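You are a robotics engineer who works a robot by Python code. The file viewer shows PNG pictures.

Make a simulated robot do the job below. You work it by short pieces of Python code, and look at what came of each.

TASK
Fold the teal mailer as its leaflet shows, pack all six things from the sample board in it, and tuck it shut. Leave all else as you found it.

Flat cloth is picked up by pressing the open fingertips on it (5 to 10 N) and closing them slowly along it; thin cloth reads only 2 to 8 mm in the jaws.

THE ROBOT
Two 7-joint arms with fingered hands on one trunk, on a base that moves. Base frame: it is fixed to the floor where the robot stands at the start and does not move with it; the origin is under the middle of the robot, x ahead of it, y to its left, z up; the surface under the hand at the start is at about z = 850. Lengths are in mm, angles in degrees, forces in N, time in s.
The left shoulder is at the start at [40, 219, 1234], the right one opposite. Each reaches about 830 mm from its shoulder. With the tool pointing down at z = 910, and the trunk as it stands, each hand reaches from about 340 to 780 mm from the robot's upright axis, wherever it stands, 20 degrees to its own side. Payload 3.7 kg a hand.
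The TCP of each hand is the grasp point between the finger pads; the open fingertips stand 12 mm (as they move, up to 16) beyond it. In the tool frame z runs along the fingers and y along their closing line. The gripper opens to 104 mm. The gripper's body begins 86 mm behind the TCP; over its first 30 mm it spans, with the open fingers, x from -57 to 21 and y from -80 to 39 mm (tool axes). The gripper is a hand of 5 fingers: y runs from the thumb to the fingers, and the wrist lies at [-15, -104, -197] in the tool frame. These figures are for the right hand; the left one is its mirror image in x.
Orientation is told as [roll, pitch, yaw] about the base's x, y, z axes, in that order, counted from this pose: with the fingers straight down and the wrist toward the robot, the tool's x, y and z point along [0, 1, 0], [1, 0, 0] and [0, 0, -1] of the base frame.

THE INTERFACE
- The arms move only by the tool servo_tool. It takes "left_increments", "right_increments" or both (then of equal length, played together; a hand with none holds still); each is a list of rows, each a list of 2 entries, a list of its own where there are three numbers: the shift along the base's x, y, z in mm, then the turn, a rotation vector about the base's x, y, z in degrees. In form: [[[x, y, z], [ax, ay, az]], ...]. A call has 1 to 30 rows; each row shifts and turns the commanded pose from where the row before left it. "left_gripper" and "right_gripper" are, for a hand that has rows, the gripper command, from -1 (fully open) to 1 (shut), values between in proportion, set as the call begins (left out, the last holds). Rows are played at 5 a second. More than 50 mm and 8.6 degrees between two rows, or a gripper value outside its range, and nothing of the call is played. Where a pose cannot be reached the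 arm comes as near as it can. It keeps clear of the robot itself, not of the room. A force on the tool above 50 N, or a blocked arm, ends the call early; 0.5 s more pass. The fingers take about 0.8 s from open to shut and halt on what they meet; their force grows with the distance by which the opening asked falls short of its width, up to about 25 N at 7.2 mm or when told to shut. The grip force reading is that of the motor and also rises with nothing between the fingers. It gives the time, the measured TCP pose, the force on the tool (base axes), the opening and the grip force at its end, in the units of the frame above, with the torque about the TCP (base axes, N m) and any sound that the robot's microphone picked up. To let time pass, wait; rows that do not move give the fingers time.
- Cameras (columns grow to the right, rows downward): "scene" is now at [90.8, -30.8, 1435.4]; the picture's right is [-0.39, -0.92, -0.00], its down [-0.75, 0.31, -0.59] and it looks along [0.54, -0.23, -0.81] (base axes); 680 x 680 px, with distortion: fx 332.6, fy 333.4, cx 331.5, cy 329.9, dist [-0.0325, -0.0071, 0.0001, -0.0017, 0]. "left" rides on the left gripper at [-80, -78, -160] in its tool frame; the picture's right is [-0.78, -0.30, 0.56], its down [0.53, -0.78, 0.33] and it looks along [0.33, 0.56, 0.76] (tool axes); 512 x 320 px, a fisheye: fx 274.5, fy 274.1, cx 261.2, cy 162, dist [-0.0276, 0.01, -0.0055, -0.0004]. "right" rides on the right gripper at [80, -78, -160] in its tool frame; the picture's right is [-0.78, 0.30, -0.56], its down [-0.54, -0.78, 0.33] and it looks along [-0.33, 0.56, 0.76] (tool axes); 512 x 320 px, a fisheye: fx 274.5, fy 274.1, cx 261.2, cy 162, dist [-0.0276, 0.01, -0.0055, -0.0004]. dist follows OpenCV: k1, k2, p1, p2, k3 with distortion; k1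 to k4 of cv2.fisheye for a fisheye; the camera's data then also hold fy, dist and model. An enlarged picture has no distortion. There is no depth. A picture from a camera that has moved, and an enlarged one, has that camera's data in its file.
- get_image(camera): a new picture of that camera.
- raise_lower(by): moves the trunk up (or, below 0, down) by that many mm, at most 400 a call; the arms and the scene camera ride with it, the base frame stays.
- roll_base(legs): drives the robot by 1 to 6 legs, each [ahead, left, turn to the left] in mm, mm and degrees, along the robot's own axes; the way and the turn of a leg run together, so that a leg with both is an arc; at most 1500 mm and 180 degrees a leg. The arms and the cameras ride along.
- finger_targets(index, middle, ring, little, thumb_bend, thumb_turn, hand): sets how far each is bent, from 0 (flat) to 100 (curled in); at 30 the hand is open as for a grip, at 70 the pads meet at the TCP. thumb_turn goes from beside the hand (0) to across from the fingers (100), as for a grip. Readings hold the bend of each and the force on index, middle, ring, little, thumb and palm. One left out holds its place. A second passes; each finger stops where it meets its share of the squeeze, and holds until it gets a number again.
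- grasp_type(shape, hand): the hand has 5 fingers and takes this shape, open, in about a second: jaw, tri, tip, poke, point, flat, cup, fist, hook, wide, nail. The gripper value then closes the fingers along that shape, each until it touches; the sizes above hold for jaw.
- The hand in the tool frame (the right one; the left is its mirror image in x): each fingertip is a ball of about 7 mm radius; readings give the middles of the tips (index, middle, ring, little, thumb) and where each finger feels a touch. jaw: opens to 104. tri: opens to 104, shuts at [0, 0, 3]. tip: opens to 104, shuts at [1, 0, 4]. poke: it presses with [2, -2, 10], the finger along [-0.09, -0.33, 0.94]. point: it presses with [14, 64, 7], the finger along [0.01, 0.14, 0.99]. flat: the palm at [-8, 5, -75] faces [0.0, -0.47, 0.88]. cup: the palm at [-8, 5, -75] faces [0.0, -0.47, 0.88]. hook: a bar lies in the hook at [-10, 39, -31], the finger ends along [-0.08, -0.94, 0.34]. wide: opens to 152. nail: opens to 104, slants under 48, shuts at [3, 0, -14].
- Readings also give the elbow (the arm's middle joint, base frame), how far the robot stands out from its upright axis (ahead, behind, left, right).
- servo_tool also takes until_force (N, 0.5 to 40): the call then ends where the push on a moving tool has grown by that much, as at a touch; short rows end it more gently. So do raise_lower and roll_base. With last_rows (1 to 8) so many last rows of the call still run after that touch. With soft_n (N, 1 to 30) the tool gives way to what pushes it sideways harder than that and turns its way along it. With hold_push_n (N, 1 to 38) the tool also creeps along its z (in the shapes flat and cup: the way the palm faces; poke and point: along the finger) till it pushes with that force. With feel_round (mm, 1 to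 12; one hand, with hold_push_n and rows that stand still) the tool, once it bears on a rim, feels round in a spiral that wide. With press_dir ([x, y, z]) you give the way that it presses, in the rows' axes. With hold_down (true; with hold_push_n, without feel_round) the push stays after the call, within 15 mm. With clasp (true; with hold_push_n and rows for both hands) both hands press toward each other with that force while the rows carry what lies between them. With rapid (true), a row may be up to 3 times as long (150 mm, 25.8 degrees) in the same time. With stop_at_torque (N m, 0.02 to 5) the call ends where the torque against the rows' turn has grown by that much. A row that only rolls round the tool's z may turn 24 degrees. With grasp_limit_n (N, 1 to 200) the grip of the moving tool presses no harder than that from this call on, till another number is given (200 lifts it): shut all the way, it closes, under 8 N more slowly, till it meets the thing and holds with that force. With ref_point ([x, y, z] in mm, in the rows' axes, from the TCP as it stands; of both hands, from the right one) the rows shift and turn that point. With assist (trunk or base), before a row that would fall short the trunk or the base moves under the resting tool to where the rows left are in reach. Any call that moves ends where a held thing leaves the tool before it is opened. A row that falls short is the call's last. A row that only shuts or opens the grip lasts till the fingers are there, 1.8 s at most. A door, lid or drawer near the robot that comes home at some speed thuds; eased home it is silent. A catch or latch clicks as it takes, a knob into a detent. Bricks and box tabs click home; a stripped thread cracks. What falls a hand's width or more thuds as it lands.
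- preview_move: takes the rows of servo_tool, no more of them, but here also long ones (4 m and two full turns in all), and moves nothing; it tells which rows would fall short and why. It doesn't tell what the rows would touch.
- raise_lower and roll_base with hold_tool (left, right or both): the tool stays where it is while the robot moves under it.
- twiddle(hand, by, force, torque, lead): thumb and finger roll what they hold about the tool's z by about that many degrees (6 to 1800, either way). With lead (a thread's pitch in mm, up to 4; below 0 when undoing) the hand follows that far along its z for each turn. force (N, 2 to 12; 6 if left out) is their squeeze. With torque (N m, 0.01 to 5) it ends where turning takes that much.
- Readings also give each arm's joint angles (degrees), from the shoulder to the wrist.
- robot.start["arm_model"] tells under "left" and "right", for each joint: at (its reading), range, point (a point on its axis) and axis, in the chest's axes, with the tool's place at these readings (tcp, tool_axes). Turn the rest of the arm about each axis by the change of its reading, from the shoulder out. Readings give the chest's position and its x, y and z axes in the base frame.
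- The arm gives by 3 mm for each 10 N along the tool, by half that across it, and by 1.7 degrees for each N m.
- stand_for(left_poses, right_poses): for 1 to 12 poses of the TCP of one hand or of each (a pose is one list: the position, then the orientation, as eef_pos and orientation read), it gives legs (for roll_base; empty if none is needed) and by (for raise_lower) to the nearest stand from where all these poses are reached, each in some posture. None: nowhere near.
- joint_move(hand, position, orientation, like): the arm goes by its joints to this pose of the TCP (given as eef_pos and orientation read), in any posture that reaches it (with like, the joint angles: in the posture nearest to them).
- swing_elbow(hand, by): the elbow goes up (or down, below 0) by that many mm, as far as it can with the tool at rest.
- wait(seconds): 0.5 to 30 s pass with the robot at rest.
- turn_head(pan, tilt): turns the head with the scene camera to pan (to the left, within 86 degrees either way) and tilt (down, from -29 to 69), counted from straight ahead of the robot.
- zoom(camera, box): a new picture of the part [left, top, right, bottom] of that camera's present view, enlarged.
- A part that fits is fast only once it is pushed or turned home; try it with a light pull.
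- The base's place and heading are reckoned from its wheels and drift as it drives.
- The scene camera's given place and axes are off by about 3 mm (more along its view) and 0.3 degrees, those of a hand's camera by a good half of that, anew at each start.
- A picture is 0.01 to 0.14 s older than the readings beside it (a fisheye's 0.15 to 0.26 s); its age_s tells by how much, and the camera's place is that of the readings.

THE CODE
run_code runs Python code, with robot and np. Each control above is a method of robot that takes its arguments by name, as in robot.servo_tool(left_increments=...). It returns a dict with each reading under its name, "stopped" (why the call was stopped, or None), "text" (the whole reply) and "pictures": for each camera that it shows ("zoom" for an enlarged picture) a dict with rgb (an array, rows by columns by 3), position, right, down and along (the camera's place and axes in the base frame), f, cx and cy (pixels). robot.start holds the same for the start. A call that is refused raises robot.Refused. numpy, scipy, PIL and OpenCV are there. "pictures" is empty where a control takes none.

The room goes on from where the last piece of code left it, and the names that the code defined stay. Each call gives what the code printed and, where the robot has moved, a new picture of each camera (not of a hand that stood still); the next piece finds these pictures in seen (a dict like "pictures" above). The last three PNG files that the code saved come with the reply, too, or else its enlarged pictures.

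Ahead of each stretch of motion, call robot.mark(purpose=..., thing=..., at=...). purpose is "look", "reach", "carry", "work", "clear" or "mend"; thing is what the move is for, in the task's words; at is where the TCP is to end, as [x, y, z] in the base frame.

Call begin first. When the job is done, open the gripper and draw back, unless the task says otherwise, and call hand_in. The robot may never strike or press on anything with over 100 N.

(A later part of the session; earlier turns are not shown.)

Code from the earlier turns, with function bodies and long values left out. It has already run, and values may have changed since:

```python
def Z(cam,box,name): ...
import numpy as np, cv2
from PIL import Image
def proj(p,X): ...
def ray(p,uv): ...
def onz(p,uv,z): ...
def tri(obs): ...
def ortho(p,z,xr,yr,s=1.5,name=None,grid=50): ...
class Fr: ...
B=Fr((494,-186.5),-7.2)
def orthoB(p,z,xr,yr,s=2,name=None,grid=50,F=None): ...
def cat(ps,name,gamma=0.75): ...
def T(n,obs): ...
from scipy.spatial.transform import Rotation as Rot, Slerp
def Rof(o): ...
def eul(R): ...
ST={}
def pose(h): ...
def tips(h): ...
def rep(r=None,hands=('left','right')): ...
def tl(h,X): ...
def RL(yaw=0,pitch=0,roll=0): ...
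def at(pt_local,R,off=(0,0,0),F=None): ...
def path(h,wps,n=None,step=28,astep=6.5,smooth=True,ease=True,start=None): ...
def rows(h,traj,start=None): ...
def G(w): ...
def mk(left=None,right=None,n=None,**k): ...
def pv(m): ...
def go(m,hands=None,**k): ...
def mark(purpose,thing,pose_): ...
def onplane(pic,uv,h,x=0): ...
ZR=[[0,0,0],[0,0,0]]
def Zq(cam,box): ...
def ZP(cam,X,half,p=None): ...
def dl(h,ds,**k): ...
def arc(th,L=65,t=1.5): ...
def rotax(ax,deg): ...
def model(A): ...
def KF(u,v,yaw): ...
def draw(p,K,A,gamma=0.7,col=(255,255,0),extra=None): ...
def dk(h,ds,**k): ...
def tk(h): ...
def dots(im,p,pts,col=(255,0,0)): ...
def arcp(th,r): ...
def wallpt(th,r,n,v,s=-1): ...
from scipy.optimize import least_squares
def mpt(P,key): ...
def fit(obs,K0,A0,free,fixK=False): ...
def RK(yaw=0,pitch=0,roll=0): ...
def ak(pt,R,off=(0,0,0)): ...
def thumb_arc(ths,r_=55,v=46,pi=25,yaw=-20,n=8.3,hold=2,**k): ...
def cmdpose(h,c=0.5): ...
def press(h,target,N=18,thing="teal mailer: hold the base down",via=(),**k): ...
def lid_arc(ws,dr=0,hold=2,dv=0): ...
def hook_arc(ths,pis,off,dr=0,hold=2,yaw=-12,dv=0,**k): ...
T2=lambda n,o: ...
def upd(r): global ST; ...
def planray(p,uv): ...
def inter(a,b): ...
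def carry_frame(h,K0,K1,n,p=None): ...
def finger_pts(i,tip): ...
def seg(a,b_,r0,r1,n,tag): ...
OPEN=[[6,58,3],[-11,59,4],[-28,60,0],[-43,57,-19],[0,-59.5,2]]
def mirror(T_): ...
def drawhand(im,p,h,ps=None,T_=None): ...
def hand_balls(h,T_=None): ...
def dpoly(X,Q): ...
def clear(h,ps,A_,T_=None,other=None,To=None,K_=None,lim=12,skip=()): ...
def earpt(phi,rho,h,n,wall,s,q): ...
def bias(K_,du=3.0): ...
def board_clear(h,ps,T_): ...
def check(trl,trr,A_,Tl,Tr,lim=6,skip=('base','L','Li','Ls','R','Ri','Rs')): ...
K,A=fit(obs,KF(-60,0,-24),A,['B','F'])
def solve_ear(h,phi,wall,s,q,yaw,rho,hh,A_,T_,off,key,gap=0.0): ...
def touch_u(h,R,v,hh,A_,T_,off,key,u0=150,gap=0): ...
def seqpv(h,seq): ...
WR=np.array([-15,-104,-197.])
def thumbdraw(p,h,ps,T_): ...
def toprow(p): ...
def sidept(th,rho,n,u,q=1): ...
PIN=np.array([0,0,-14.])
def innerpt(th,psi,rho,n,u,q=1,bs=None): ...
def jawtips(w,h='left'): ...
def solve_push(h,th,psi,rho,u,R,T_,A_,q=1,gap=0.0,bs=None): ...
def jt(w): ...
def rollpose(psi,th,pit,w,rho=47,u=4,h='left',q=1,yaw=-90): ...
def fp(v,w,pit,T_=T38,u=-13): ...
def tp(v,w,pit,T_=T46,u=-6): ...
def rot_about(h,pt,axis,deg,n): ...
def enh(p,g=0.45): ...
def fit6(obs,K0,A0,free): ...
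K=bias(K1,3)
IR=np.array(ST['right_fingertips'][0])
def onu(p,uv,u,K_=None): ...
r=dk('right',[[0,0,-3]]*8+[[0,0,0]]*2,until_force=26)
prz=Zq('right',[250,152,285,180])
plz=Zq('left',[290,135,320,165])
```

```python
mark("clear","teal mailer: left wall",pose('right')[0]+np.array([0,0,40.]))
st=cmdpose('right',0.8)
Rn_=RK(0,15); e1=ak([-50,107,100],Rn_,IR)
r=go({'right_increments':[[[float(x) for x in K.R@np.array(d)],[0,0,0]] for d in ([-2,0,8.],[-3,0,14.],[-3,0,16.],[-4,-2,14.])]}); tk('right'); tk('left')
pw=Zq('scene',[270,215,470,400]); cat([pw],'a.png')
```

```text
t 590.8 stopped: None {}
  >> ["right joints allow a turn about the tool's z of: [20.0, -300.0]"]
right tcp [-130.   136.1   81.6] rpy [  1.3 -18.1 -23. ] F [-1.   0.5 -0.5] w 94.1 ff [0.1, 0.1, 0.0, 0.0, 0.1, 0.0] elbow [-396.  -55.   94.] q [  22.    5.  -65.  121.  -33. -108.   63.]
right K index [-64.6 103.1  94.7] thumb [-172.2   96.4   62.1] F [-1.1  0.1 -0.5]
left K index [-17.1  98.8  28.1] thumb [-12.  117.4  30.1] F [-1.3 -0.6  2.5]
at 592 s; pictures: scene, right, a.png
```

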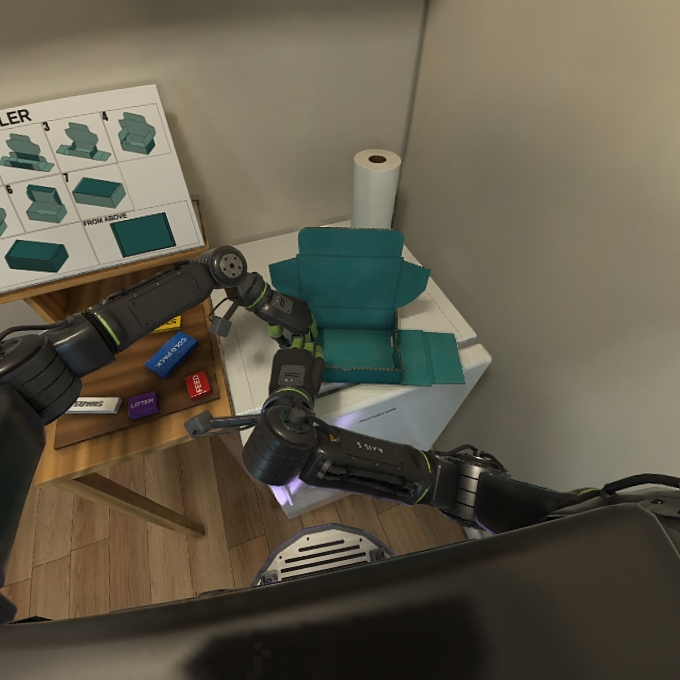

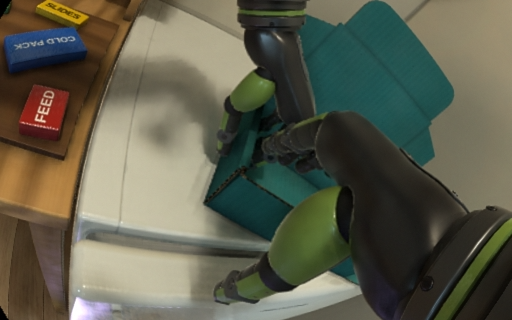

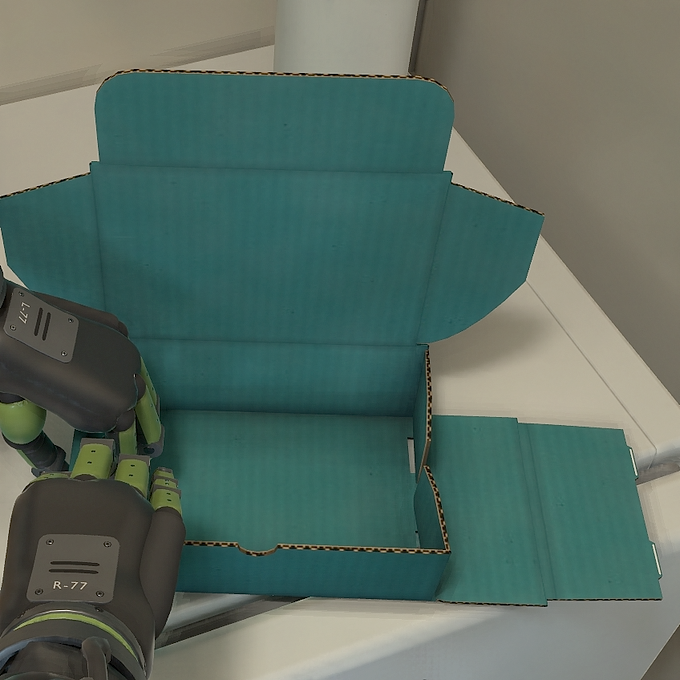

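```python
obs=[(pw,(450,551),('F',1)),(pw,(438,601),('R',0)),(pw,(427,345),('B',1)),(pw,(662,599),('Ri',1)),(pw,(623,429),('Ri',10)),(pw,(546,604),('R',1)),(pw,(517,418),('R',2)),(pw,(452,172),('lid',1)),(pw,(91,162),('lid',2)),(pw,(426,468),('FR',3)),(pw,(423,463),('BR',3))]
K1,A1=fit(obs,bias(K,-3),dict(A,F=84,B=84,lid=0),['F','B','R','lid','FR','BR'],fixK=False)
K=bias(K1,3); A.update(F=A1['F'],B=A1['B'],lid=A1['lid'],FR=A1['FR'],BR=A1['BR'],L=90,Ls=82,Li=98,FL=90,BL=90)
Kn=KF(-20,62,-38)
def rigid(ps,K0,K1_,dz=0):
    Q=K1_.R@K0.R.T; return (K1_.o+Q@(ps[0]-K0.o)+np.array([0,0,dz]),Q@ps[1])
pL=pose('left'); endL=rigid(pL,K,Kn,0.5)
k0=np.r_[B.l(K.o)[:2],K.yaw-B.yaw]; k1=np.array([-20,62,-38.])
wpL=[rigid(pL,K,KF(*(k0+(k1-k0)*f)),dz) for f,dz in((0.1,2),(0.5,2.5),(0.9,2),(1,0))]
TH_R=np.array([1.5,-27.6,-14.9]); IXn=np.array([1.1,27.8,-14.7])
Rq=Kn.R@B.R.T@RL(60,22)
tgtR=at([-46,-238,-10],Rq,TH_R,Kn); hovR=at([-56,-256,42],Rq,TH_R,Kn)
print(np.round(B.l(tgtR[0]+Rq@TH_R)),np.round(B.l(tgtR[0]+Rq@WR)))
wpR=[(B.w([-150,90,100]),RL(-18,18)),(B.w([-170,-10,100]),RL(0,20)),hovR]
n=16; trL=path('left',wpL,n=n); trR=path('right',wpR,n=n)
m={'left_increments':rows('left',trL),'right_increments':rows('right',trR)}; pv(m)
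for i in range(0,n,2):
    f=min(1,(i+1)/n); Ki=KF(*(k0+(k1-k0)*f)); print(i,clear('right',trR[i],A,OPEN,other=trL[i],To=ST['left_fingertips'],K_=Ki,lim=20))
print(clear('left',trL[-1],A,ST['left_fingertips'],other=False,K_=Kn,lim=-20),board_clear('left',trL[-1],ST['left_fingertips']))
print(np.round(B.l(Kn.w(model(A)['DL']))))
```

```text
K [-62.7   3.8 -23. ] {'F': 83.5, 'B': 92.7, 'R': -0.9, 'lid': -7.4, 'FR': 95.4, 'BR': 94.3} res [0.6 1.5 5.7 1.1 0.2 1.  0.6 0.4 2.1 2.5 3.8]
[-203.  -97.  -10.] [-326. -165.  130.]
16 rows: right hand would fall short: row 9, 10 (row 9: joint 4 at its end (1 is at the shoulder); short by 16.0 mm and 3.0 degrees; another posture of the arm reaches the last pose; with assist the robot looks for a place from which the rows are in reach)
left fingertips at the last pose, as now bent (base frame): [[538.0, -42.0, 880.0], [548.0, -55.0, 881.0], [559.0, -68.0, 884.0], [572.0, -77.0, 895.0], [556.0, -32.0, 882.0]]
right fingertips at the last pose, as now bent (base frame): [[342.0, -237.0, 908.0], [348.0, -253.0, 907.0], [351.0, -269.0, 911.0], [346.0, -287.0, 928.0], [238.0, -271.0, 866.0]]
0 {'OTHER': ('index3', 'palm', 23)}
2 {}
4 {}
6 {}
8 {}
10 {}
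12 {}
14 {}
{} ('thumb2', 100)
[[ 92.  98.  70.]
 [101. 110.  75.]
 [113. 122.  89.]
 [130. 139. 126.]
 [133. 137. 174.]
 [100.  92. 194.]]
at 594 s; pictures: scene
```

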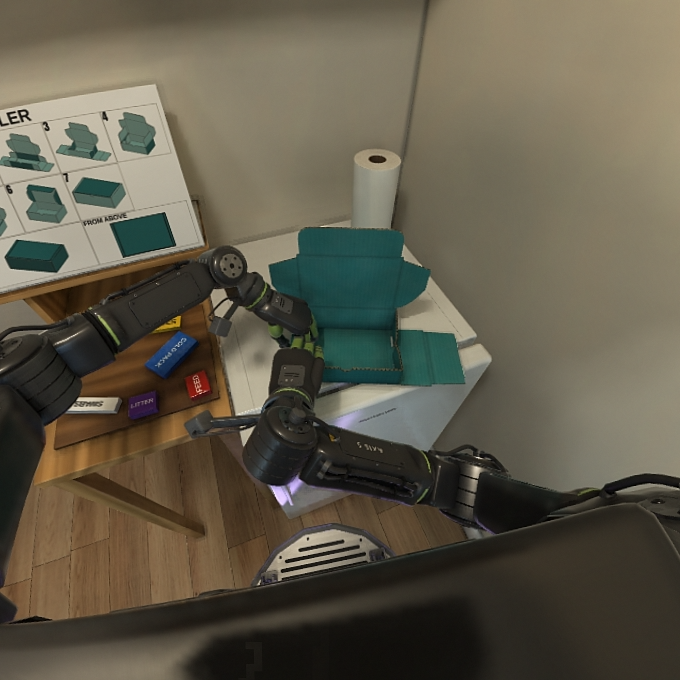

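```python
A.update(B=85,lid=0,FR=97,BR=93)
wpR=[(B.w([-135,85,100]),RL(-18,18)),(B.w([-138,-10,92]),RL(0,20)),hovR]
trR=path('right',wpR,n=n)
m={'left_increments':rows('left',trL),'right_increments':rows('right',trR)}; r=pv(m)
for i in range(0,n):
    f=(i+1)/n; Ki=KF(*(k0+(k1-k0)*max(0,f-0.1))); c=clear('right',trR[i],A,OPEN,other=trL[i],To=ST['left_fingertips'],K_=Ki,lim=12)
    if c: print(i,c)
```

```text
16 rows: every row is in reach
left fingertips at the last pose, as now bent (base frame): [[538.0, -42.0, 880.0], [548.0, -55.0, 881.0], [559.0, -68.0, 884.0], [572.0, -78.0, 896.0], [556.0, -32.0, 882.0]]
right fingertips at the last pose, as now bent (base frame): [[342.0, -237.0, 908.0], [348.0, -253.0, 907.0], [351.0, -269.0, 911.0], [346.0, -287.0, 928.0], [238.0, -271.0, 866.0]]
0 {'OTHER': ('index3', 'palm', 20)}
1 {'OTHER': ('index3', 'palm', 18)}
2 {'OTHER': ('index3', 'index1', 22)}
at 596 s; pictures: scene
```

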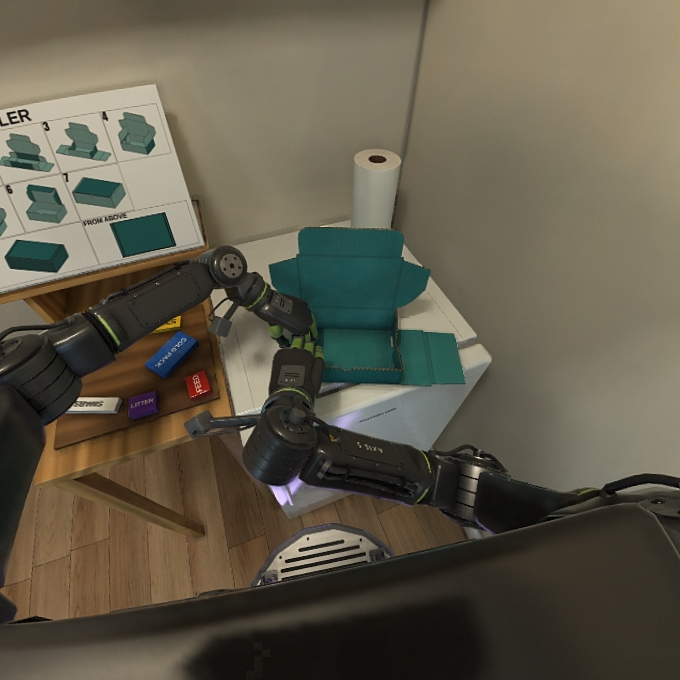

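```python
mark("carry","teal mailer: slide it so the right panel's corner overhangs",endL)
r=go(m,left_gripper=1,grasp_limit_n=18)
K=Kn; tk('left'); tk('right')
pw=Zq('scene',[250,200,470,420]); cat([draw(pw,bias(K,-3),A),draw(robot.get_image(camera='right')['pictures']['right'],K,A)],'a.png',1)
```

```text
t 600.0 stopped: stopped in row 14 (right hand): the arm was blocked; the commanded pose is now the measured one {}
  >> ["left joints allow a turn about the tool's z of: [10.0, -220.0]", "right joints allow a turn about the tool's z of: [110.0, -20.0]", 'the right forearm leant on something, up to 18 N', 'stops so far: 1', 'stopped in row 14 (right hand): the arm was blocked; the commanded pose is now the measured one']
left tcp [ 26.1 145.   35.9] rpy [   0.2   -0.4 -127.1] F [-0.3 -0.4  0.1] w 5.2 ff [11.3, 2.7, 0.9, 0.6, 15.8, 0.1] elbow [-130.  395.  284.] q [ 71.  11. -78.  41. 109. -81. -93.]
right tcp [-165.3  -66.8   66. ] rpy [  0.1 -20.9  13. ] F [0.2 0.4 0.2] w 96.9 ff [0.0, 0.0, 0.0, 0.1, 0.1, 0.0] elbow [-542. -313.  258.] q [  5.  68. -39. 135.   6. -39.  56.]
left K index [-20.3  83.4  31.6] thumb [-14.4 102.   33.4] F [ 0.  -0.6  0.1]
right K index [  -5.  -144.4   83.8] thumb [ -69.1 -233.6   43.8] F [-0.1  0.5  0.2]
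at 601 s; pictures: scene, right, left, a.png
```

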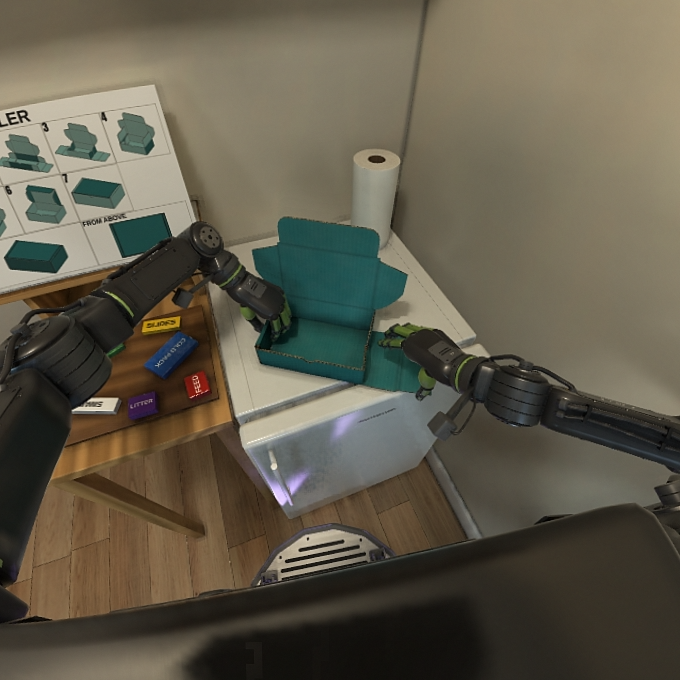

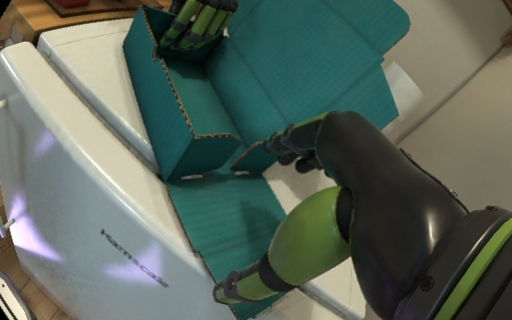

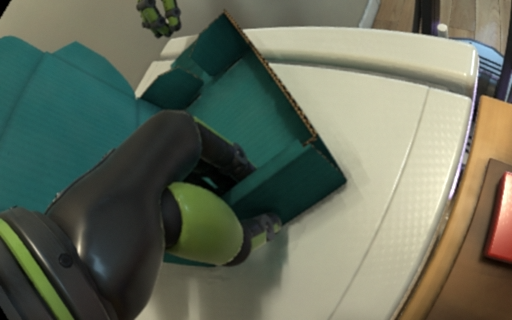

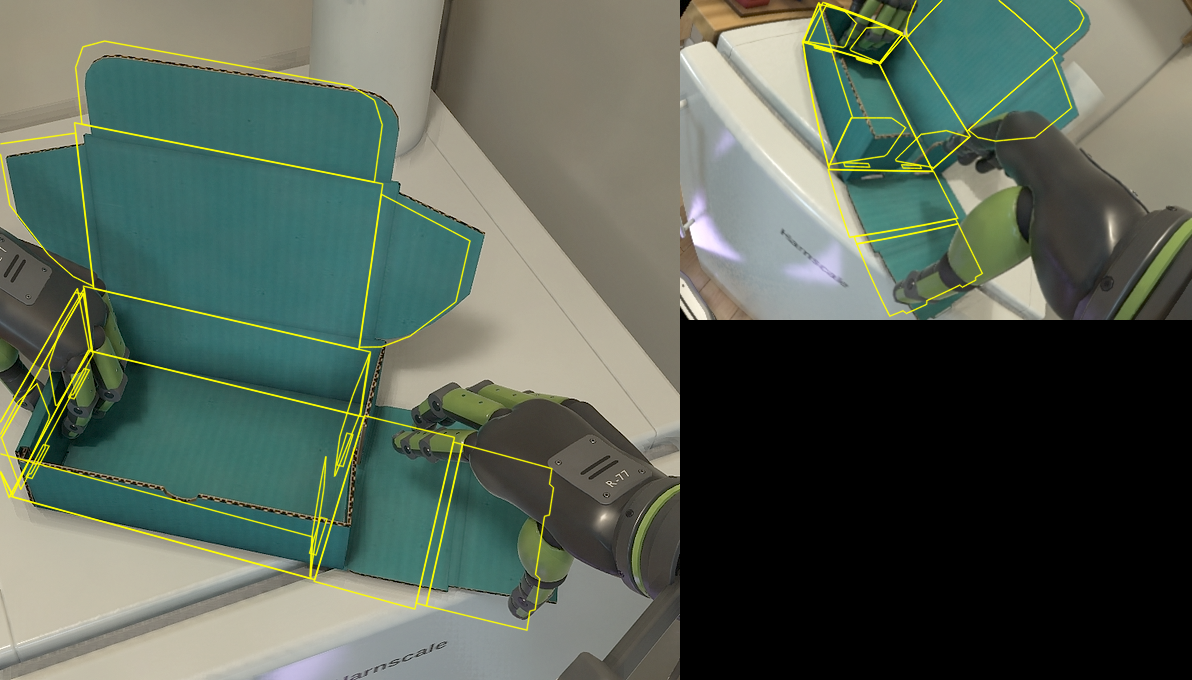

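```python
print('ZR',ZR)
pw=Zq('scene',[250,200,470,420])
```

```text
ZR [[0, 0, 0], [0, 0, 0]]
at 603 s; pictures: 639_zoom.png
```

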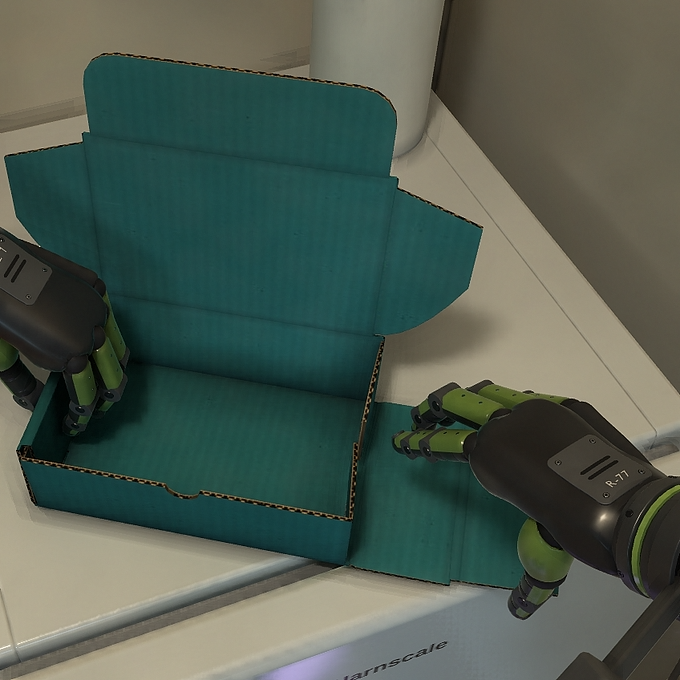

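```python
print(K.yaw-B.yaw, B.l(K.o))
```

```text
-38.0 [-20.  62.   0.]
at 603 s; pictures: none, as the robot has not moved
```

```python
A.update(R=0,Rs=0,Ri=0)
obs=[(pw,(21,460),('F',2)),(pw,(352,517),('F',1)),(pw,(398,178),('lid',1)),(pw,(83,133),('lid',2)),(pw,(450,585),('R',1)),(pw,(384,337),('B',1))]
try:
    K1,A1=fit(obs,KF(-25,52,-34),A,['F','B','lid'])
    Image.fromarray(draw(pw,K1,A1)).save('a.png')
except Exception as e: print(e)
rep()
```

```text
K [-25.2  46.7 -33.1] {'F': 84.7, 'B': 85.9, 'lid': 2.2} res [1.7 1.4 0.8 1.8 1.1 1.3]
left tcp [ 26.1 145.   35.9] rpy [   0.2   -0.4 -127.1] F [-0.3 -0.4  0.1] w 5.2 ff [11.3, 2.7, 0.9, 0.6, 15.8, 0.1] elbow [-130.  395.  284.] q [ 71.  11. -78.  41. 109. -81. -93.]
right tcp [-165.3  -66.8   66. ] rpy [  0.1 -20.9  13. ] F [0.2 0.4 0.2] w 96.9 ff [0.0, 0.0, 0.0, 0.1, 0.1, 0.0] elbow [-542. -313.  258.] q [  5.  68. -39. 135.   6. -39.  56.]
at 603 s; pictures: a.png
```

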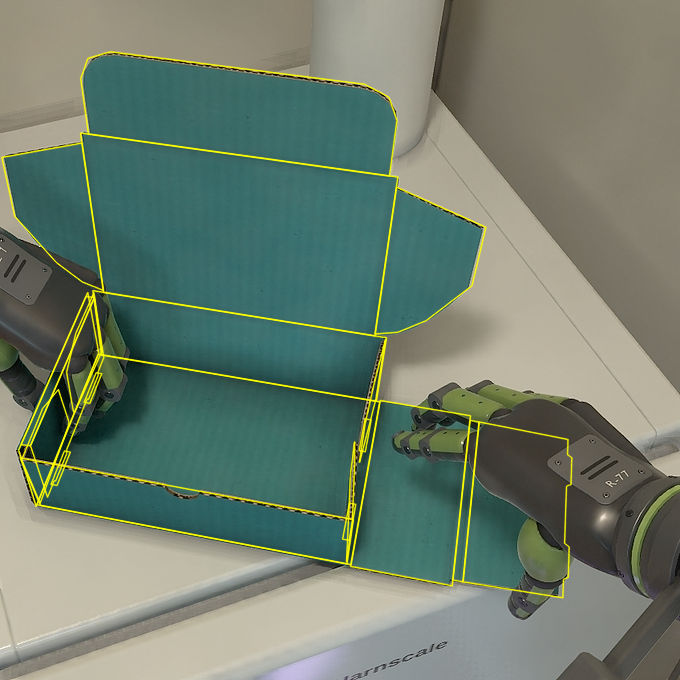

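```python
K=bias(K1,3); A.update(F=84.5,B=85.5,lid=1)
print(np.round(B.l(K.o),1))
p2=Zq('scene',[340,340,470,470]); pr=robot.get_image(camera='right')['pictures']['right']
im=draw(p2,K1,A)
for uu,ww,c in((-180,-4,(255,0,0)),(-130,-4,(0,0,255)),(-117,0,(0,255,0))):
    uv=proj(p2,B.w(np.array([[uu-3,v,ww] for v in np.linspace(-290,100,20)]))); cv2.polylines(im,[np.round(uv).astype(np.int32)],False,c,1)
im2=draw(pr,K,A)
for uu,ww,c in((-180,-4,(255,0,0)),(-130,-4,(0,0,255)),(-117,0,(0,255,0))):
    uv=proj(pr,B.w(np.array([[uu,v,ww] for v in np.linspace(-290,100,20)]))); cv2.polylines(im2,[np.round(uv).astype(np.int32)],False,c,1)
cat([im,cv2.resize(im2,None,fx=2,fy=2)],'a.png',1)
for k in [(-63.5,-243,0),(-50,-246,0),(-25,-246,0),(0,-243,0),(-46,-238,0)]: print(k,np.round(B.l(K.w(k)),1))
```

```text
[-22.4  45.8   0. ]
(-63.5, -243, 0) [-208.2 -123.1    0. ]
(-50, -246, 0) [-198.6 -133.     0. ]
(-25, -246, 0) [-177.6 -146.6    0. ]
(0, -243, 0) [-155.  -157.8    0. ]
(-46, -238, 0) [-190.8 -128.5    0. ]
at 606 s; pictures: a.png
```

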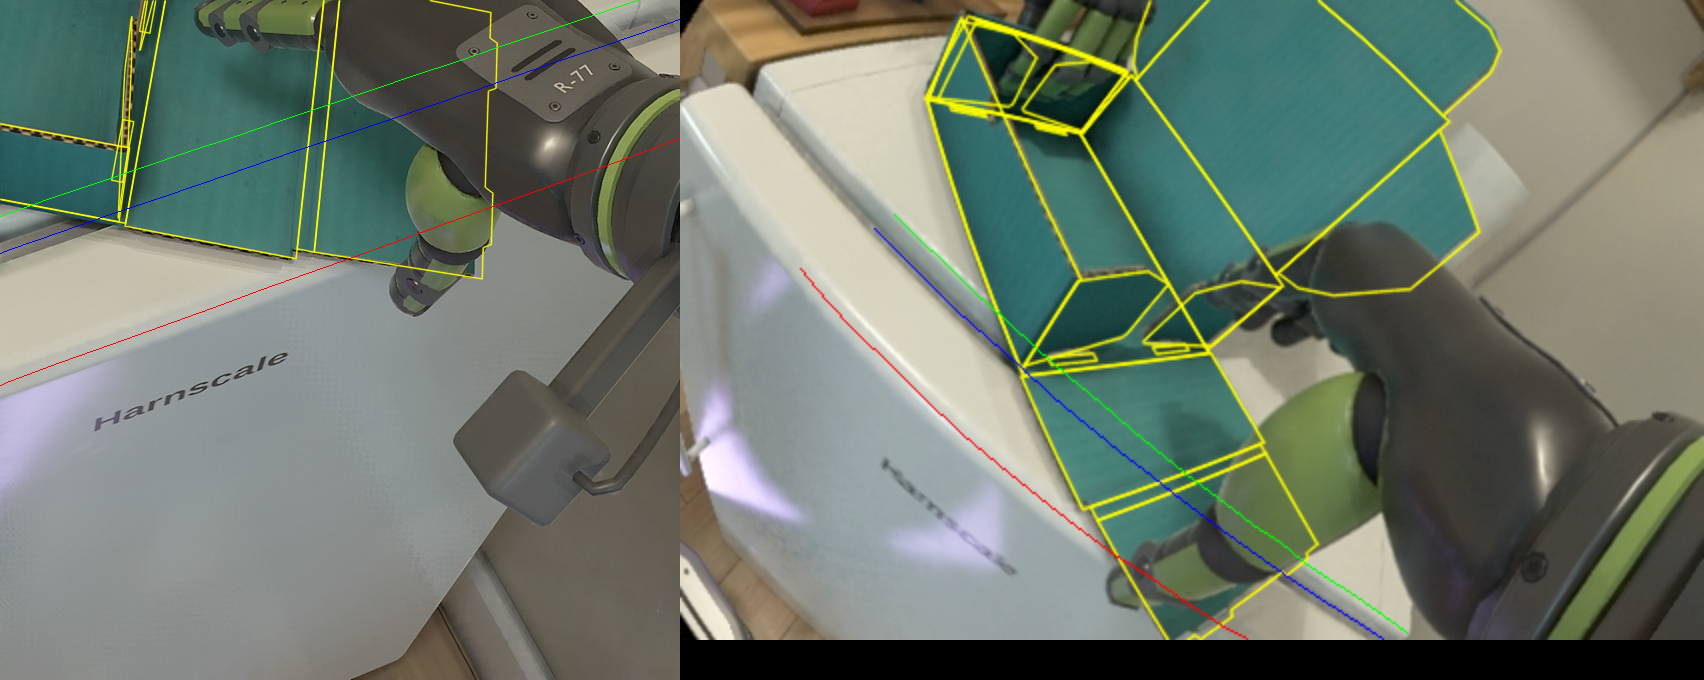

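```python
ps=robot.get_image(camera='scene')['pictures']['scene']
cat([robot.start['pictures']['scene'],ps],'a.png',0.8)
print(ST['stands out'],ST['robot x, y, heading'],B.yaw,np.round(B.l(np.array([9.3,79.1,0]))))
print(robot.start['arm_model']['right'])
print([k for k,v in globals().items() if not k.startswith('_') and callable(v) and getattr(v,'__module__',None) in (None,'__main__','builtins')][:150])
```

```text
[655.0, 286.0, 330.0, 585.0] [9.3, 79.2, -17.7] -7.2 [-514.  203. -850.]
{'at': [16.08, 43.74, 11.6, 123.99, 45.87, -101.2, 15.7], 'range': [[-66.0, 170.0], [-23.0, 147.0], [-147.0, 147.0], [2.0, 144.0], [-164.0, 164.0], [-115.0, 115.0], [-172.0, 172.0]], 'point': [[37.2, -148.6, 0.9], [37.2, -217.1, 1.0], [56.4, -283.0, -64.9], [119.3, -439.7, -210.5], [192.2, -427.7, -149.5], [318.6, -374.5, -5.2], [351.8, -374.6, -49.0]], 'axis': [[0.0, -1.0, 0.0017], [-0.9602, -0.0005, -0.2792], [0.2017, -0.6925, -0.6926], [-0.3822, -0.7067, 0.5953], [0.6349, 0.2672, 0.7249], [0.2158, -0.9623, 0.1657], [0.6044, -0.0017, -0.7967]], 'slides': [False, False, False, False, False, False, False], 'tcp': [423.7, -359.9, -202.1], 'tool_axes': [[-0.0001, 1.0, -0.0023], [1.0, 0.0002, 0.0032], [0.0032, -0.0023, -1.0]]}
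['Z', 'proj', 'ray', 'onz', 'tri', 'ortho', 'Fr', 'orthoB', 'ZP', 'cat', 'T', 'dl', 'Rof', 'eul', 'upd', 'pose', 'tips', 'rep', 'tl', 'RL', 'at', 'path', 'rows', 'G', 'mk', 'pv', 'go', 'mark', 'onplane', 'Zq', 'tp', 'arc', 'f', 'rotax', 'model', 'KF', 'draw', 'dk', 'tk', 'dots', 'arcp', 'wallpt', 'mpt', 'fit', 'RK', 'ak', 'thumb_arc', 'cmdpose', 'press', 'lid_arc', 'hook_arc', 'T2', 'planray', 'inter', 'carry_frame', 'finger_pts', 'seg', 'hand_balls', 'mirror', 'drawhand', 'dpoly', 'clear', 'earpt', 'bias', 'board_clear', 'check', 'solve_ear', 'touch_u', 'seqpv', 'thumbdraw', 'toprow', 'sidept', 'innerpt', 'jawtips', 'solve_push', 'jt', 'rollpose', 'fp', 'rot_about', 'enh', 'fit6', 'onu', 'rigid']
at 608 s; pictures: a.png
```

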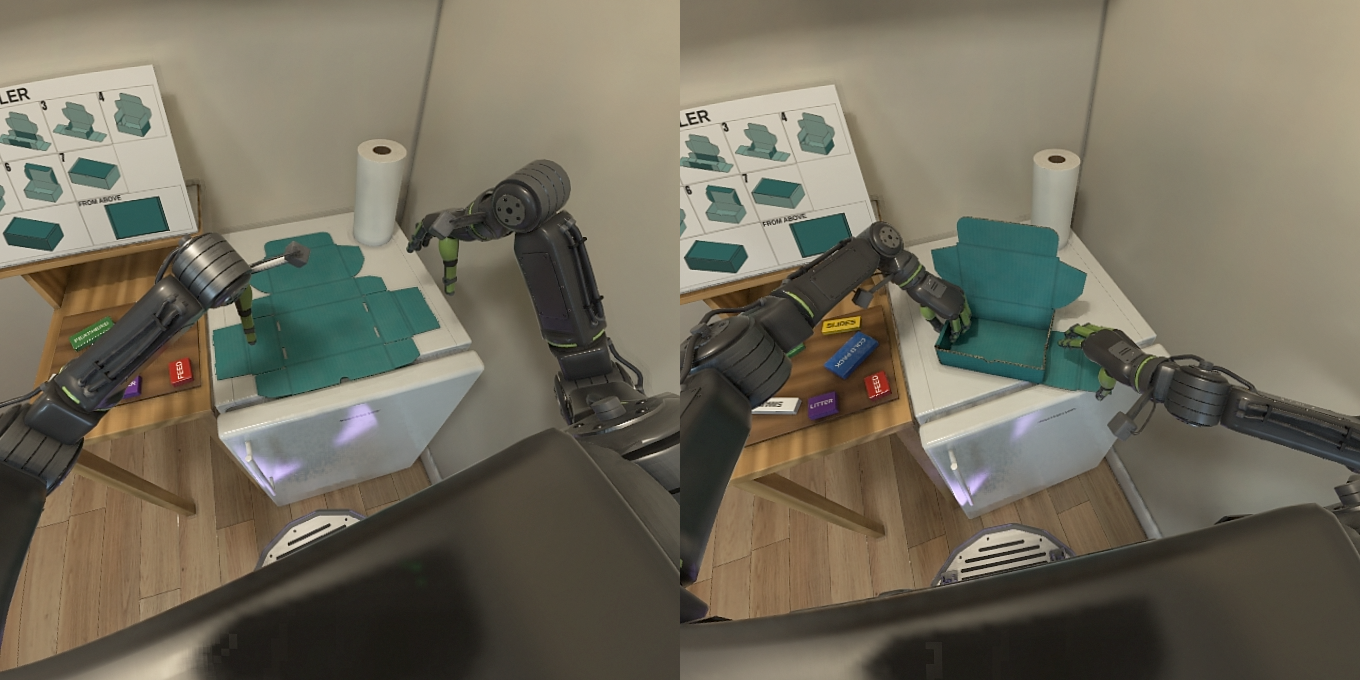

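```python
AM=robot.start['arm_model']
print(ST['chest position'],ST['chest axes'])
def fk(h,q,cp=None,ca=None):
    m=AM[h]; cp=np.array(ST['chest position'] if cp is None else cp,float); ca=np.array(ST['chest axes'] if ca is None else ca,float)
    Rr=np.eye(3); t=np.zeros(3); pts=[]
    for i in range(7):
        p=np.array(m['point'][i]); a=np.array(m['axis'][i]); a=a/np.linalg.norm(a)
        pts.append(Rr@p+t)
        Q=Rot.from_rotvec(a*(q[i]-m['at'][i]),degrees=True).as_matrix()
        t=Rr@(p-Q@p)+t; Rr=Rr@Q
    tcp=Rr@np.array(m['tcp'])+t; Rt=Rr@np.array(m['tool_axes']).T
    return ca.T@tcp+cp, ca.T@Rt, np.array(pts)@ca+cp
for h in('left','right'):
    p,R,pts=fk(h,ST[h+'_joint angles']); print(np.round(p-pose(h)[0],1),np.round(np.degrees(Rot.from_matrix(R@pose(h)[1].T).as_rotvec()),1),np.round(B.l(pts[3])),np.round(B.l(ST[h+'_elbow'])))
def ik(h,ps,q0,cp=None,ca=None,wq=0.02,ew=None):
    rg=np.array(AM[h]['range']); q0=np.clip(np.array(q0,float),rg[:,0]+.01,rg[:,1]-.01)
    def res(q):
        p,R,pts=fk(h,q,cp,ca); e=np.r_[p-ps[0],3*np.degrees(Rot.from_matrix(R@ps[1].T).as_rotvec()),wq*(q-q0)]
        return e if ew is None else np.r_[e,0.3*(B.l(pts[3])[2]-ew)]
    s=least_squares(res,q0,bounds=(rg[:,0],rg[:,1])); p,R,pts=fk(h,s.x,cp,ca)
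    return s.x,float(np.linalg.norm(s.fun[:6])),B.l(pts[3])
def iktraj(h,tr,q0=None,shift=(0,0,0),every=1,pr=True):
    q=np.array(ST[h+'_joint angles'] if q0 is None else q0,float); cp=np.array(ST['chest position'])+B.R@np.array(shift,float)
    for i,ps in enumerate(tr):
        q,e,el=ik(h,ps,q,cp)
        if pr and (i%every==0 or i==len(tr)-1): print(i,'q',np.round(q),'err',round(e,1),'elbow',np.round(el))
    return q
seq=[ak((-50,-234,-8),RK(60,22),TH_R),ak(sidept(25,124,9.5,-30,-1),RK(75,22),TH_R),ak(sidept(53,124,9.5,-5,-1),RK(90,22),TH_R),ak(innerpt(59,140,57.5,0,-5,-1),RK(90,-48),PIN),rollpose(180,80,-20,46,u=-4,h='right',q=-1,yaw=90)[0],ak((-4,-104,36),RK(90,0))]
for sh in((0,0,0),(0,50,0),(-40,60,0)):
    print(sh); iktraj('right',seq,shift=sh)
```

```text
[13.5, 75.4, 1235.8] [[0.9514, -0.3081, -0.0023], [0.3081, 0.9514, 0.001], [0.0019, -0.0017, 1.0]]
[0.4 0.9 2.3] [-0.  -0.1 -0. ] [-130.  394.  286.] [-130.  395.  284.]
[0.9 1.6 2.9] [-0.2 -0.1  0.1] [-541. -311.  261.] [-542. -313.  258.]
(0, 0, 0)
0 q [ 12.  72. -54. 113.   6.  -5.  50.] err 0.0 elbow [-534. -319.  279.]
1 q [ 58.  76. -94. 110. -31.  12.  93.] err 0.1 elbow [-493. -334.  336.]
2 q [ 71.  70. -95. 102. -38.  31. 101.] err 0.0 elbow [-449. -329.  343.]
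3 q [ 102.   16. -128.   80.  -73.   70.  168.] err 0.0 elbow [-228. -149.  439.]
4 q [ 103.   36. -123.   98.  -78.   48.  167.] err 0.0 elbow [-290. -241.  437.]
5 q [  88.   49. -116.   98.  -74.   28.  147.] err 0.0 elbow [-338. -285.  370.]
(0, 50, 0)
0 q [ 14.  76. -56. 106.   1.   4.  58.] err 0.0 elbow [-537. -276.  301.]
1 q [ 38.  78. -70. 102. -32.  23.  92.] err 0.0 elbow [-515. -283.  326.]
2 q [ 52.  71. -71.  95. -42.  43. 100.] err 0.0 elbow [-471. -278.  318.]
3 q [  87.   29. -102.   81.  -94.   87.  165.] err 0.0 elbow [-258. -158.  365.]
4 q [ 82.  47. -93.  96. -90.  66. 160.] err 0.0 elbow [-331. -229.  355.]
5 q [ 67.  56. -87.  94. -80.  44. 139.] err 0.0 elbow [-384. -252.  313.]
(-40, 60, 0)
0 q [ -6.  49.  -8.  99.  87. -35. -49.] err 0.1 elbow [-599. -192.  174.]
1 q [  7.  50.  -9.  94.  98. -53. -59.] err 0.0 elbow [-555. -206.  185.]
2 q [ 26.  46. -16.  84. 101. -71. -65.] err 0.0 elbow [-481. -203.  194.]
3 q [  63.   20.  -57.   67.   52. -109.  -32.] err 0.0 elbow [-299. -101.  258.]
4 q [ 52.  31. -41.  85.  63. -95. -33.] err 0.0 elbow [-359. -153.  226.]
5 q [ 37.  35. -29.  82.  73. -77. -49.] err 0.0 elbow [-415. -163.  185.]
at 608 s; pictures: none, as the robot has not moved
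```

```python
mark("mend","right elbow away from the wall",pose('right'))
r=robot.swing_elbow(hand='right',by=-100); rep(r)
```

```text
t 609.7 stopped: None {}
  >> ['stops so far: 1']
left tcp [ 26.1 145.1  35.6] rpy [   0.    -0.3 -127.3] F [ 1.  -0.4  0.1] w 5.9 ff [11.5, 2.2, 0.9, 1.1, 15.7, 0.0] elbow [-132.  391.  285.] q [ 71.  11. -78.  41. 109. -81. -93.]
right tcp [-163.9  -66.7   69.9] rpy [  0.1 -20.9  13. ] F [-0.8  0.1  0.5] w 96.9 ff [0.1, 0.1, 0.0, 0.0, 0.1, 0.0] elbow [-593. -233.  162.] q [-14.  45. -10. 135.  26. -47.  17.]
at 610 s; pictures: scene
```

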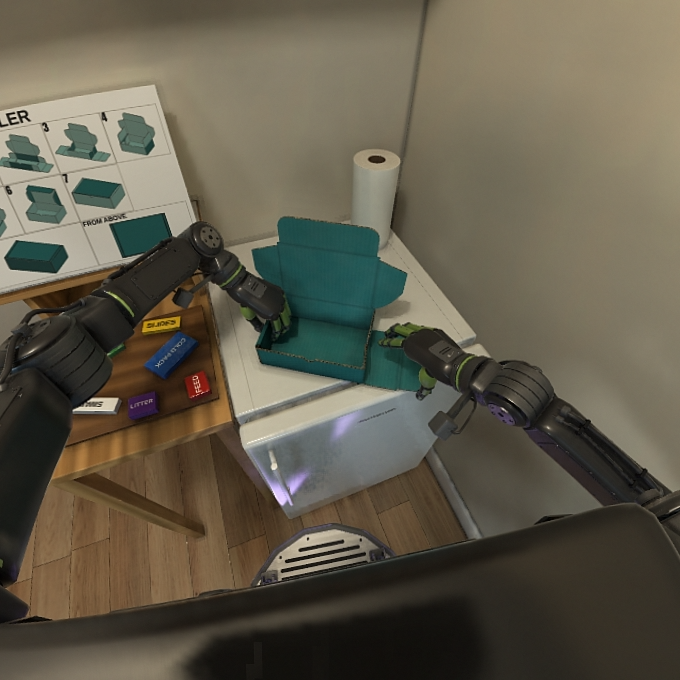

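```python
RN=RK(60,26); dirR=np.array([np.cos(np.radians(60)),np.sin(np.radians(60)),0])
tgtR=ak((-53,-233,-11),RN,TH_R); preR=ak(np.array((-53,-233,-11))-28*dirR,RN,TH_R); hovR=ak(np.array((-53,-233,22))-30*dirR,RN,TH_R)
mark("reach","right side panel of the teal mailer",tgtR)
r=robot.grasp_type(shape='nail',hand='right'); rep(r,['right']); print(ST['right_fingertips'])
print('L in K',np.round(K.l(pose('left')[0]),1)); tk('left')
RLp=RK(-45,0); TLp=jt(34)
prsL=ak((-8,28,2.6+11),RLp)
pL=K.l(pose('left')[0])
wl=[ak((pL[0],pL[1]-2,84),pose('left')[1]),ak((-12,70,90),RK(-70,0)),ak((-8,30,55),RK(-48,0)),(prsL[0]+[0,0,6],prsL[1])]
trl=path('left',wl); trr=path('right',[hovR],n=len(trl))
check(trl,trr,A,TLp,None,lim=6,skip=('base',))
iktraj('left',trl,every=4); iktraj('right',trr+[preR,tgtR]+seq[1:],every=3)
```

```text
t 611.7 stopped: None {}
  >> ['stops so far: 1']
right tcp [-163.9  -66.5   69.9] rpy [  0.2 -20.9  13. ] F [ 0.2 -0.7 -0.5] w 92.8 ff [0.0, 0.0, 0.0, 0.1, 0.0, 0.1] elbow [-593. -233.  162.] q [-14.  45. -10. 135.  26. -47.  17.]
[[1.4, 53.4, 3.9], [-8.4, -2.6, -43.6], [-24.8, -7.6, -53.0], [-35.8, -10.3, -55.4], [-0.5, -58.8, 1.3]]
L in K [-13.6 109.7  35.6]
left K index [-18.6  99.5  31.9] thumb [-12.5 117.8  33.2] F [-0.8  0.1 -0.2]
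9 R [ -52. -218.   32.] {'table': ('thumb3', -1)}
10 R [ -52. -223.   29.] {'table': ('thumb3', -4)}
11 R [ -52. -226.   26.] {'table': ('thumb3', -8)}
12 R [ -51. -230.   23.] {'table': ('thumb3', -11)}
13 R [ -51. -233.   21.] {'table': ('thumb3', -13)}
0 q [ 72.  11. -78.  43. 110. -82. -91.] err 0.0 elbow [-128.  397.  294.]
4 q [ 74.  17. -78.  56. 109. -75. -75.] err 0.0 elbow [-126.  427.  304.]
8 q [ 73.  21. -82.  75.  95. -56. -37.] err 0.0 elbow [-129.  450.  299.]
12 q [ 69.  20. -87.  79.  79. -46. -13.] err 0.0 elbow [-135.  445.  280.]
13 q [ 68.  20. -88.  77.  78. -44. -12.] err 0.0 elbow [-137.  443.  272.]
0 q [-15.  47.  -9. 134.  28. -45.  17.] err 0.0 elbow [-592. -238.  169.]
3 q [-18.  51.  -8. 132.  32. -37.  14.] err 0.0 elbow [-602. -253.  188.]
6 q [-22.  58.  -8. 127.  38. -25.  10.] err 0.0 elbow [-607. -275.  221.]
9 q [-23.  66. -12. 123.  44. -12.   7.] err 0.0 elbow [-600. -299.  259.]
12 q [-20.  73. -20. 119.  47.  -3.   6.] err 0.0 elbow [-586. -314.  288.]
15 q [ -2.  68. -38. 111.  45.  -2.   6.] err 0.0 elbow [-557. -307.  256.]
18 q [  63.   20.  -65.   80.   59. -110.  -17.] err 0.0 elbow [-261. -163.  256.]
20 q [ 35.  41. -40.  98.  72. -69. -34.] err 0.0 elbow [-397. -243.  193.]
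at 612 s; pictures: scene, right
```

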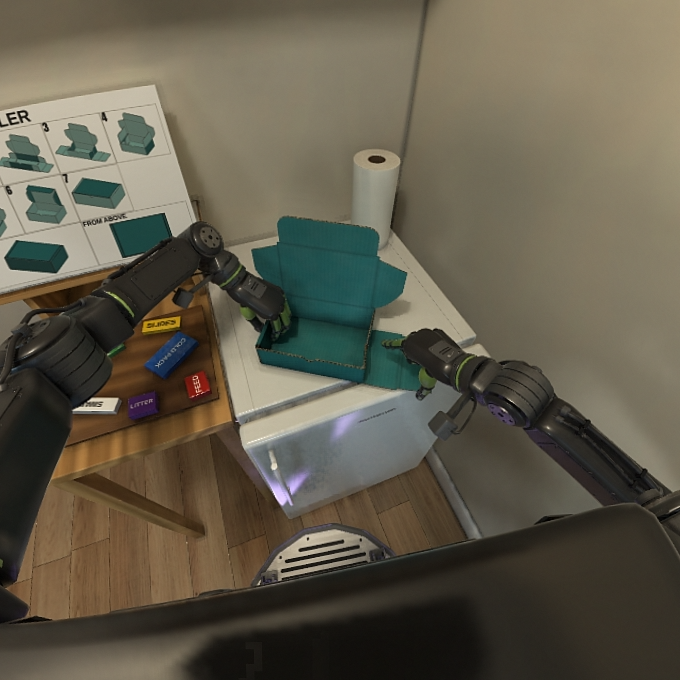

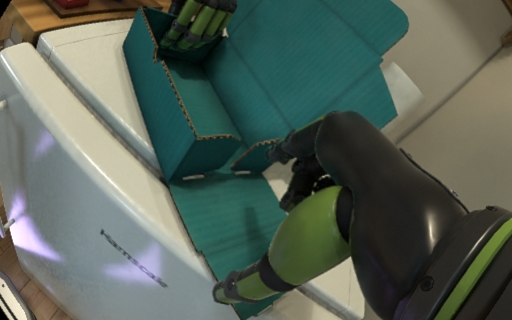

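```python
TN40=np.array([[3,27,-14.],[-8.4,-2.6,-43.6],[-24.8,-7.6,-53.0],[-35.8,-10.3,-55.4],TH_R])
def liftseq(y0):
    out=[]
    for th in np.arange(0,54,4.):
        s=np.clip((th-6)/40,0,1); u=-53+48*s; yw=y0+(90-y0)*np.clip((th-2)/44,0,1)
        out.append(ak(sidept(th,125,9.5,u,-1),RK(yw,26-4*th/52),TH_R))
    return out
def pre_seq():
    return [ak(innerpt(th,psi,57.5,0,-5,-1),RK(90,pt),PIN) for th,psi,pt in zip(np.linspace(53,59,8),np.linspace(53,140,8),np.linspace(22,-48,8))]
for y0,sh in((45,(0,0,0)),(45,(0,55,0)),(45,(-25,55,0)),(45,(0,75,0))):
    RN=RK(y0,26); dirR=np.array([np.cos(np.radians(y0)),np.sin(np.radians(y0)),0])
    hovR=ak(np.array((-53,-233,22))-30*dirR,RN,TH_R)
    tr=[pose('right')]*1+path('right',[hovR])+liftseq(y0)+pre_seq()+seq[4:]
    print(y0,sh); iktraj('right',tr,shift=sh,every=4)
    iktraj('left',[pose('left'),prsL,ak((-50,-100,75),RK(-45,0))],shift=sh)
```

```text
45 (0, 0, 0)
0 q [-14.  45.  -9. 135.  27. -47.  17.] err 0.0 elbow [-589. -234.  164.]
4 q [-29.  50.  -2. 127.  28. -24.  14.] err 0.0 elbow [-641. -242.  197.]
8 q [-18.  57. -15. 118.  36. -17.  10.] err 0.0 elbow [-598. -272.  211.]
12 q [ 10.  73. -40. 113. 101. -13. -44.] err 0.1 elbow [-537. -321.  284.]
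16 q [ 19.  65. -35. 105. 113. -39. -61.] err 0.0 elbow [-506. -311.  257.]
20 q [ 24.  63. -35. 102. 115. -48. -63.] err 0.0 elbow [-490. -309.  255.]
24 q [ 56.  44. -57. 101.  75. -84. -20.] err 0.0 elbow [-350. -264.  264.]
28 q [ 58.  37. -59.  98.  71. -86. -16.] err 0.0 elbow [-322. -238.  256.]
29 q [ 42.  45. -51.  98.  77. -62. -32.] err 0.0 elbow [-391. -263.  221.]
0 q [ 71.  10. -78.  40. 109. -81. -94.] err 0.0 elbow [-131.  390.  286.]
1 q [ 56.  17. -70.  77.  67. -54. -17.] err 0.0 elbow [-162.  436.  221.]
2 q [ 58.   8. -72.  92.  52. -65.   9.] err 0.0 elbow [-161.  382.  222.]
45 (0, 55, 0)
0 q [-19.  55.  -2. 129.  38. -37.  15.] err 0.0 elbow [-602. -215.  210.]
4 q [-34.  59.   3. 121.  41. -14.   9.] err 0.0 elbow [-636. -221.  243.]
8 q [-16.  69. -19. 111.  49.  -4.   7.] err 0.0 elbow [-583. -252.  267.]
12 q [ 54.  81. -91. 105.  -2.  14.  66.] err 0.0 elbow [-516. -281.  345.]
16 q [ 70.  76. -99.  96. -23.  34.  85.] err 0.0 elbow [-480. -280.  350.]
20 q [ 74.  74. -99.  93. -26.  41.  87.] err 0.0 elbow [-468. -279.  354.]
24 q [ 102.   51. -119.   97.  -75.   52.  151.] err 0.0 elbow [-351. -237.  420.]
28 q [ 100.   44. -119.   96.  -77.   52.  158.] err 0.0 elbow [-319. -215.  421.]
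29 q [  84.   55. -110.   93.  -66.   35.  133.] err 0.0 elbow [-368. -247.  358.]
0 q [ 73.  -4. -78.  21. 109. -82. -99.] err 0.0 elbow [-142.  369.  297.]
1 q [ 59.   8. -72.  67.  66. -53. -16.] err 0.0 elbow [-159.  438.  227.]
2 q [ 60.  -2. -74.  80.  52. -63.   8.] err 0.0 elbow [-165.  383.  235.]
45 (-25, 55, 0)
0 q [-11.  54.  -7. 126.  39. -39.  13.] err 0.0 elbow [-602. -213.  197.]
4 q [-25.  59.  -3. 118.  43. -17.   8.] err 0.0 elbow [-640. -222.  229.]
8 q [ -6.  68. -27. 108.  54.  -6.   2.] err 0.0 elbow [-588. -252.  257.]
12 q [  0.  61. -16. 101. 106. -33. -56.] err 0.0 elbow [-571. -239.  228.]
16 q [ 17.  56. -20.  92. 110. -56. -66.] err 0.0 elbow [-517. -235.  219.]
20 q [ 23.  55. -22.  88. 111. -64. -68.] err 0.0 elbow [-496. -234.  222.]
24 q [ 53.  43. -47.  91.  73. -89. -32.] err 0.0 elbow [-377. -204.  252.]
28 q [ 55.  37. -50.  89.  69. -90. -28.] err 0.0 elbow [-353. -181.  245.]
29 q [ 39.  42. -39.  87.  79. -70. -45.] err 0.0 elbow [-413. -195.  207.]
0 q [  75.   -9.  -78.    8.  110.  -82. -106.] err 11.1 elbow [-175.  341.  308.]
1 q [ 63.   6. -76.  59.  75. -50. -22.] err 0.0 elbow [-174.  427.  247.]
2 q [ 66.  -2. -79.  75.  60. -57.   6.] err 0.0 elbow [-177.  383.  260.]
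45 (0, 75, 0)
0 q [-21.  59.   0. 127.  42. -33.  13.] err 0.0 elbow [-604. -206.  228.]
4 q [-36.  64.   4. 118.  47. -10.   8.] err 0.0 elbow [-631. -214.  263.]
8 q [-12.  74. -26. 109.  51.   1.   9.] err 0.0 elbow [-572. -243.  292.]
12 q [ 45.  81. -81. 102.  -8.  18.  72.] err 0.0 elbow [-522. -260.  342.]
16 q [ 59.  76. -85.  93. -27.  38.  87.] err 0.0 elbow [-488. -259.  339.]
20 q [ 63.  74. -85.  89. -30.  47.  89.] err 0.0 elbow [-476. -258.  340.]
24 q [  88.   56. -100.   95.  -82.   62.  149.] err 0.0 elbow [-369. -228.  378.]
28 q [  88.   49. -101.   95.  -85.   62.  156.] err 0.0 elbow [-338. -211.  376.]
29 q [ 72.  58. -94.  91. -72.  43. 131.] err 0.0 elbow [-387. -231.  329.]
0 q [  74.  -11.  -78.    8.  110.  -83. -104.] err 2.7 elbow [-156.  349.  307.]
1 q [ 59.   4. -72.  63.  66. -52. -17.] err 0.0 elbow [-159.  437.  230.]
2 q [ 61.  -6. -75.  75.  53. -61.   8.] err 0.0 elbow [-168.  383.  241.]
at 612 s; pictures: none, as the robot has not moved
```

```python
mark("reach","teal mailer: hold the base down",prsL)
wl=[ak((pL[0],pL[1]-1,pL[2]+1),pose('left')[1]),ak((pL[0],pL[1]-2,84),pose('left')[1]),ak((-12,70,90),RK(-70,0)),ak((-8,29,40),RK(-45,0))]
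trl=[wl[0],wl[0]]+path('left',wl[1:],start=wl[0])
m={'left_increments':rows('left',trl)}
r=go(m,left_gripper=G(34),grasp_limit_n=200); tk('left')
robot.mark(purpose="mend",thing="stand further from the wall, for the right elbow",at=ST['right_eef_pos'])
d=Rot.from_euler('z',B.yaw-ST['robot x, y, heading'][2],degrees=True).apply([-20,55,0]); print(d)
r=robot.roll_base(legs=[[float(d[0]),float(d[1]),0]],hold_tool='both'); rep(r); print(ST['robot x, y, heading'],ST['chest position'])
pw=Zq('scene',[250,190,470,410])
```

```text
t 616.7 stopped: None {}
  >> ["left joints allow a turn about the tool's z of: [70.0, -150.0]", 'stops so far: 1']
left tcp [-13.1  74.7  40.6] rpy [  0.4  -0.2 -78. ] F [ 0.8  0.6 -0.5] w 35.2 ff [0.0, 0.1, 0.0, 0.1, 0.1, 0.0] elbow [-133.  452.  287.] q [ 71.  21. -89.  80.  79. -45. -10.]
left K index [ 4.2  8.3 36. ] thumb [-24.8  46.7  37. ] F [ 0.4  1.  -0.5]
[-29.68805205  50.43430941   0.        ]
t 619.0 stopped: None {}
  >> ['stops so far: 1']
left tcp [-12.2  74.3  40.4] rpy [  0.3   0.  -78.1] F [-1.4 -0.7  0.8] w 35.2 ff [0.0, 0.1, 0.0, 0.0, 0.1, 0.0] elbow [-153.  438.  286.] q [ 71.  10. -87.  65.  82. -46. -15.]
right tcp [-163.4  -68.9   65.8] rpy [  0.2 -20.9  13. ] F [-0.3 -0.5 -1. ] w 93.4 ff [0.0, 0.0, 0.0, 0.1, 0.0, 0.0] elbow [-603. -213.  198.] q [-12.  54.  -6. 127.  38. -39.  14.]
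[-3.4, 133.8, -18.2] [-0.7, 132.6, 1234.4]
at 620 s; pictures: scene, left, 649_zoom.png
```

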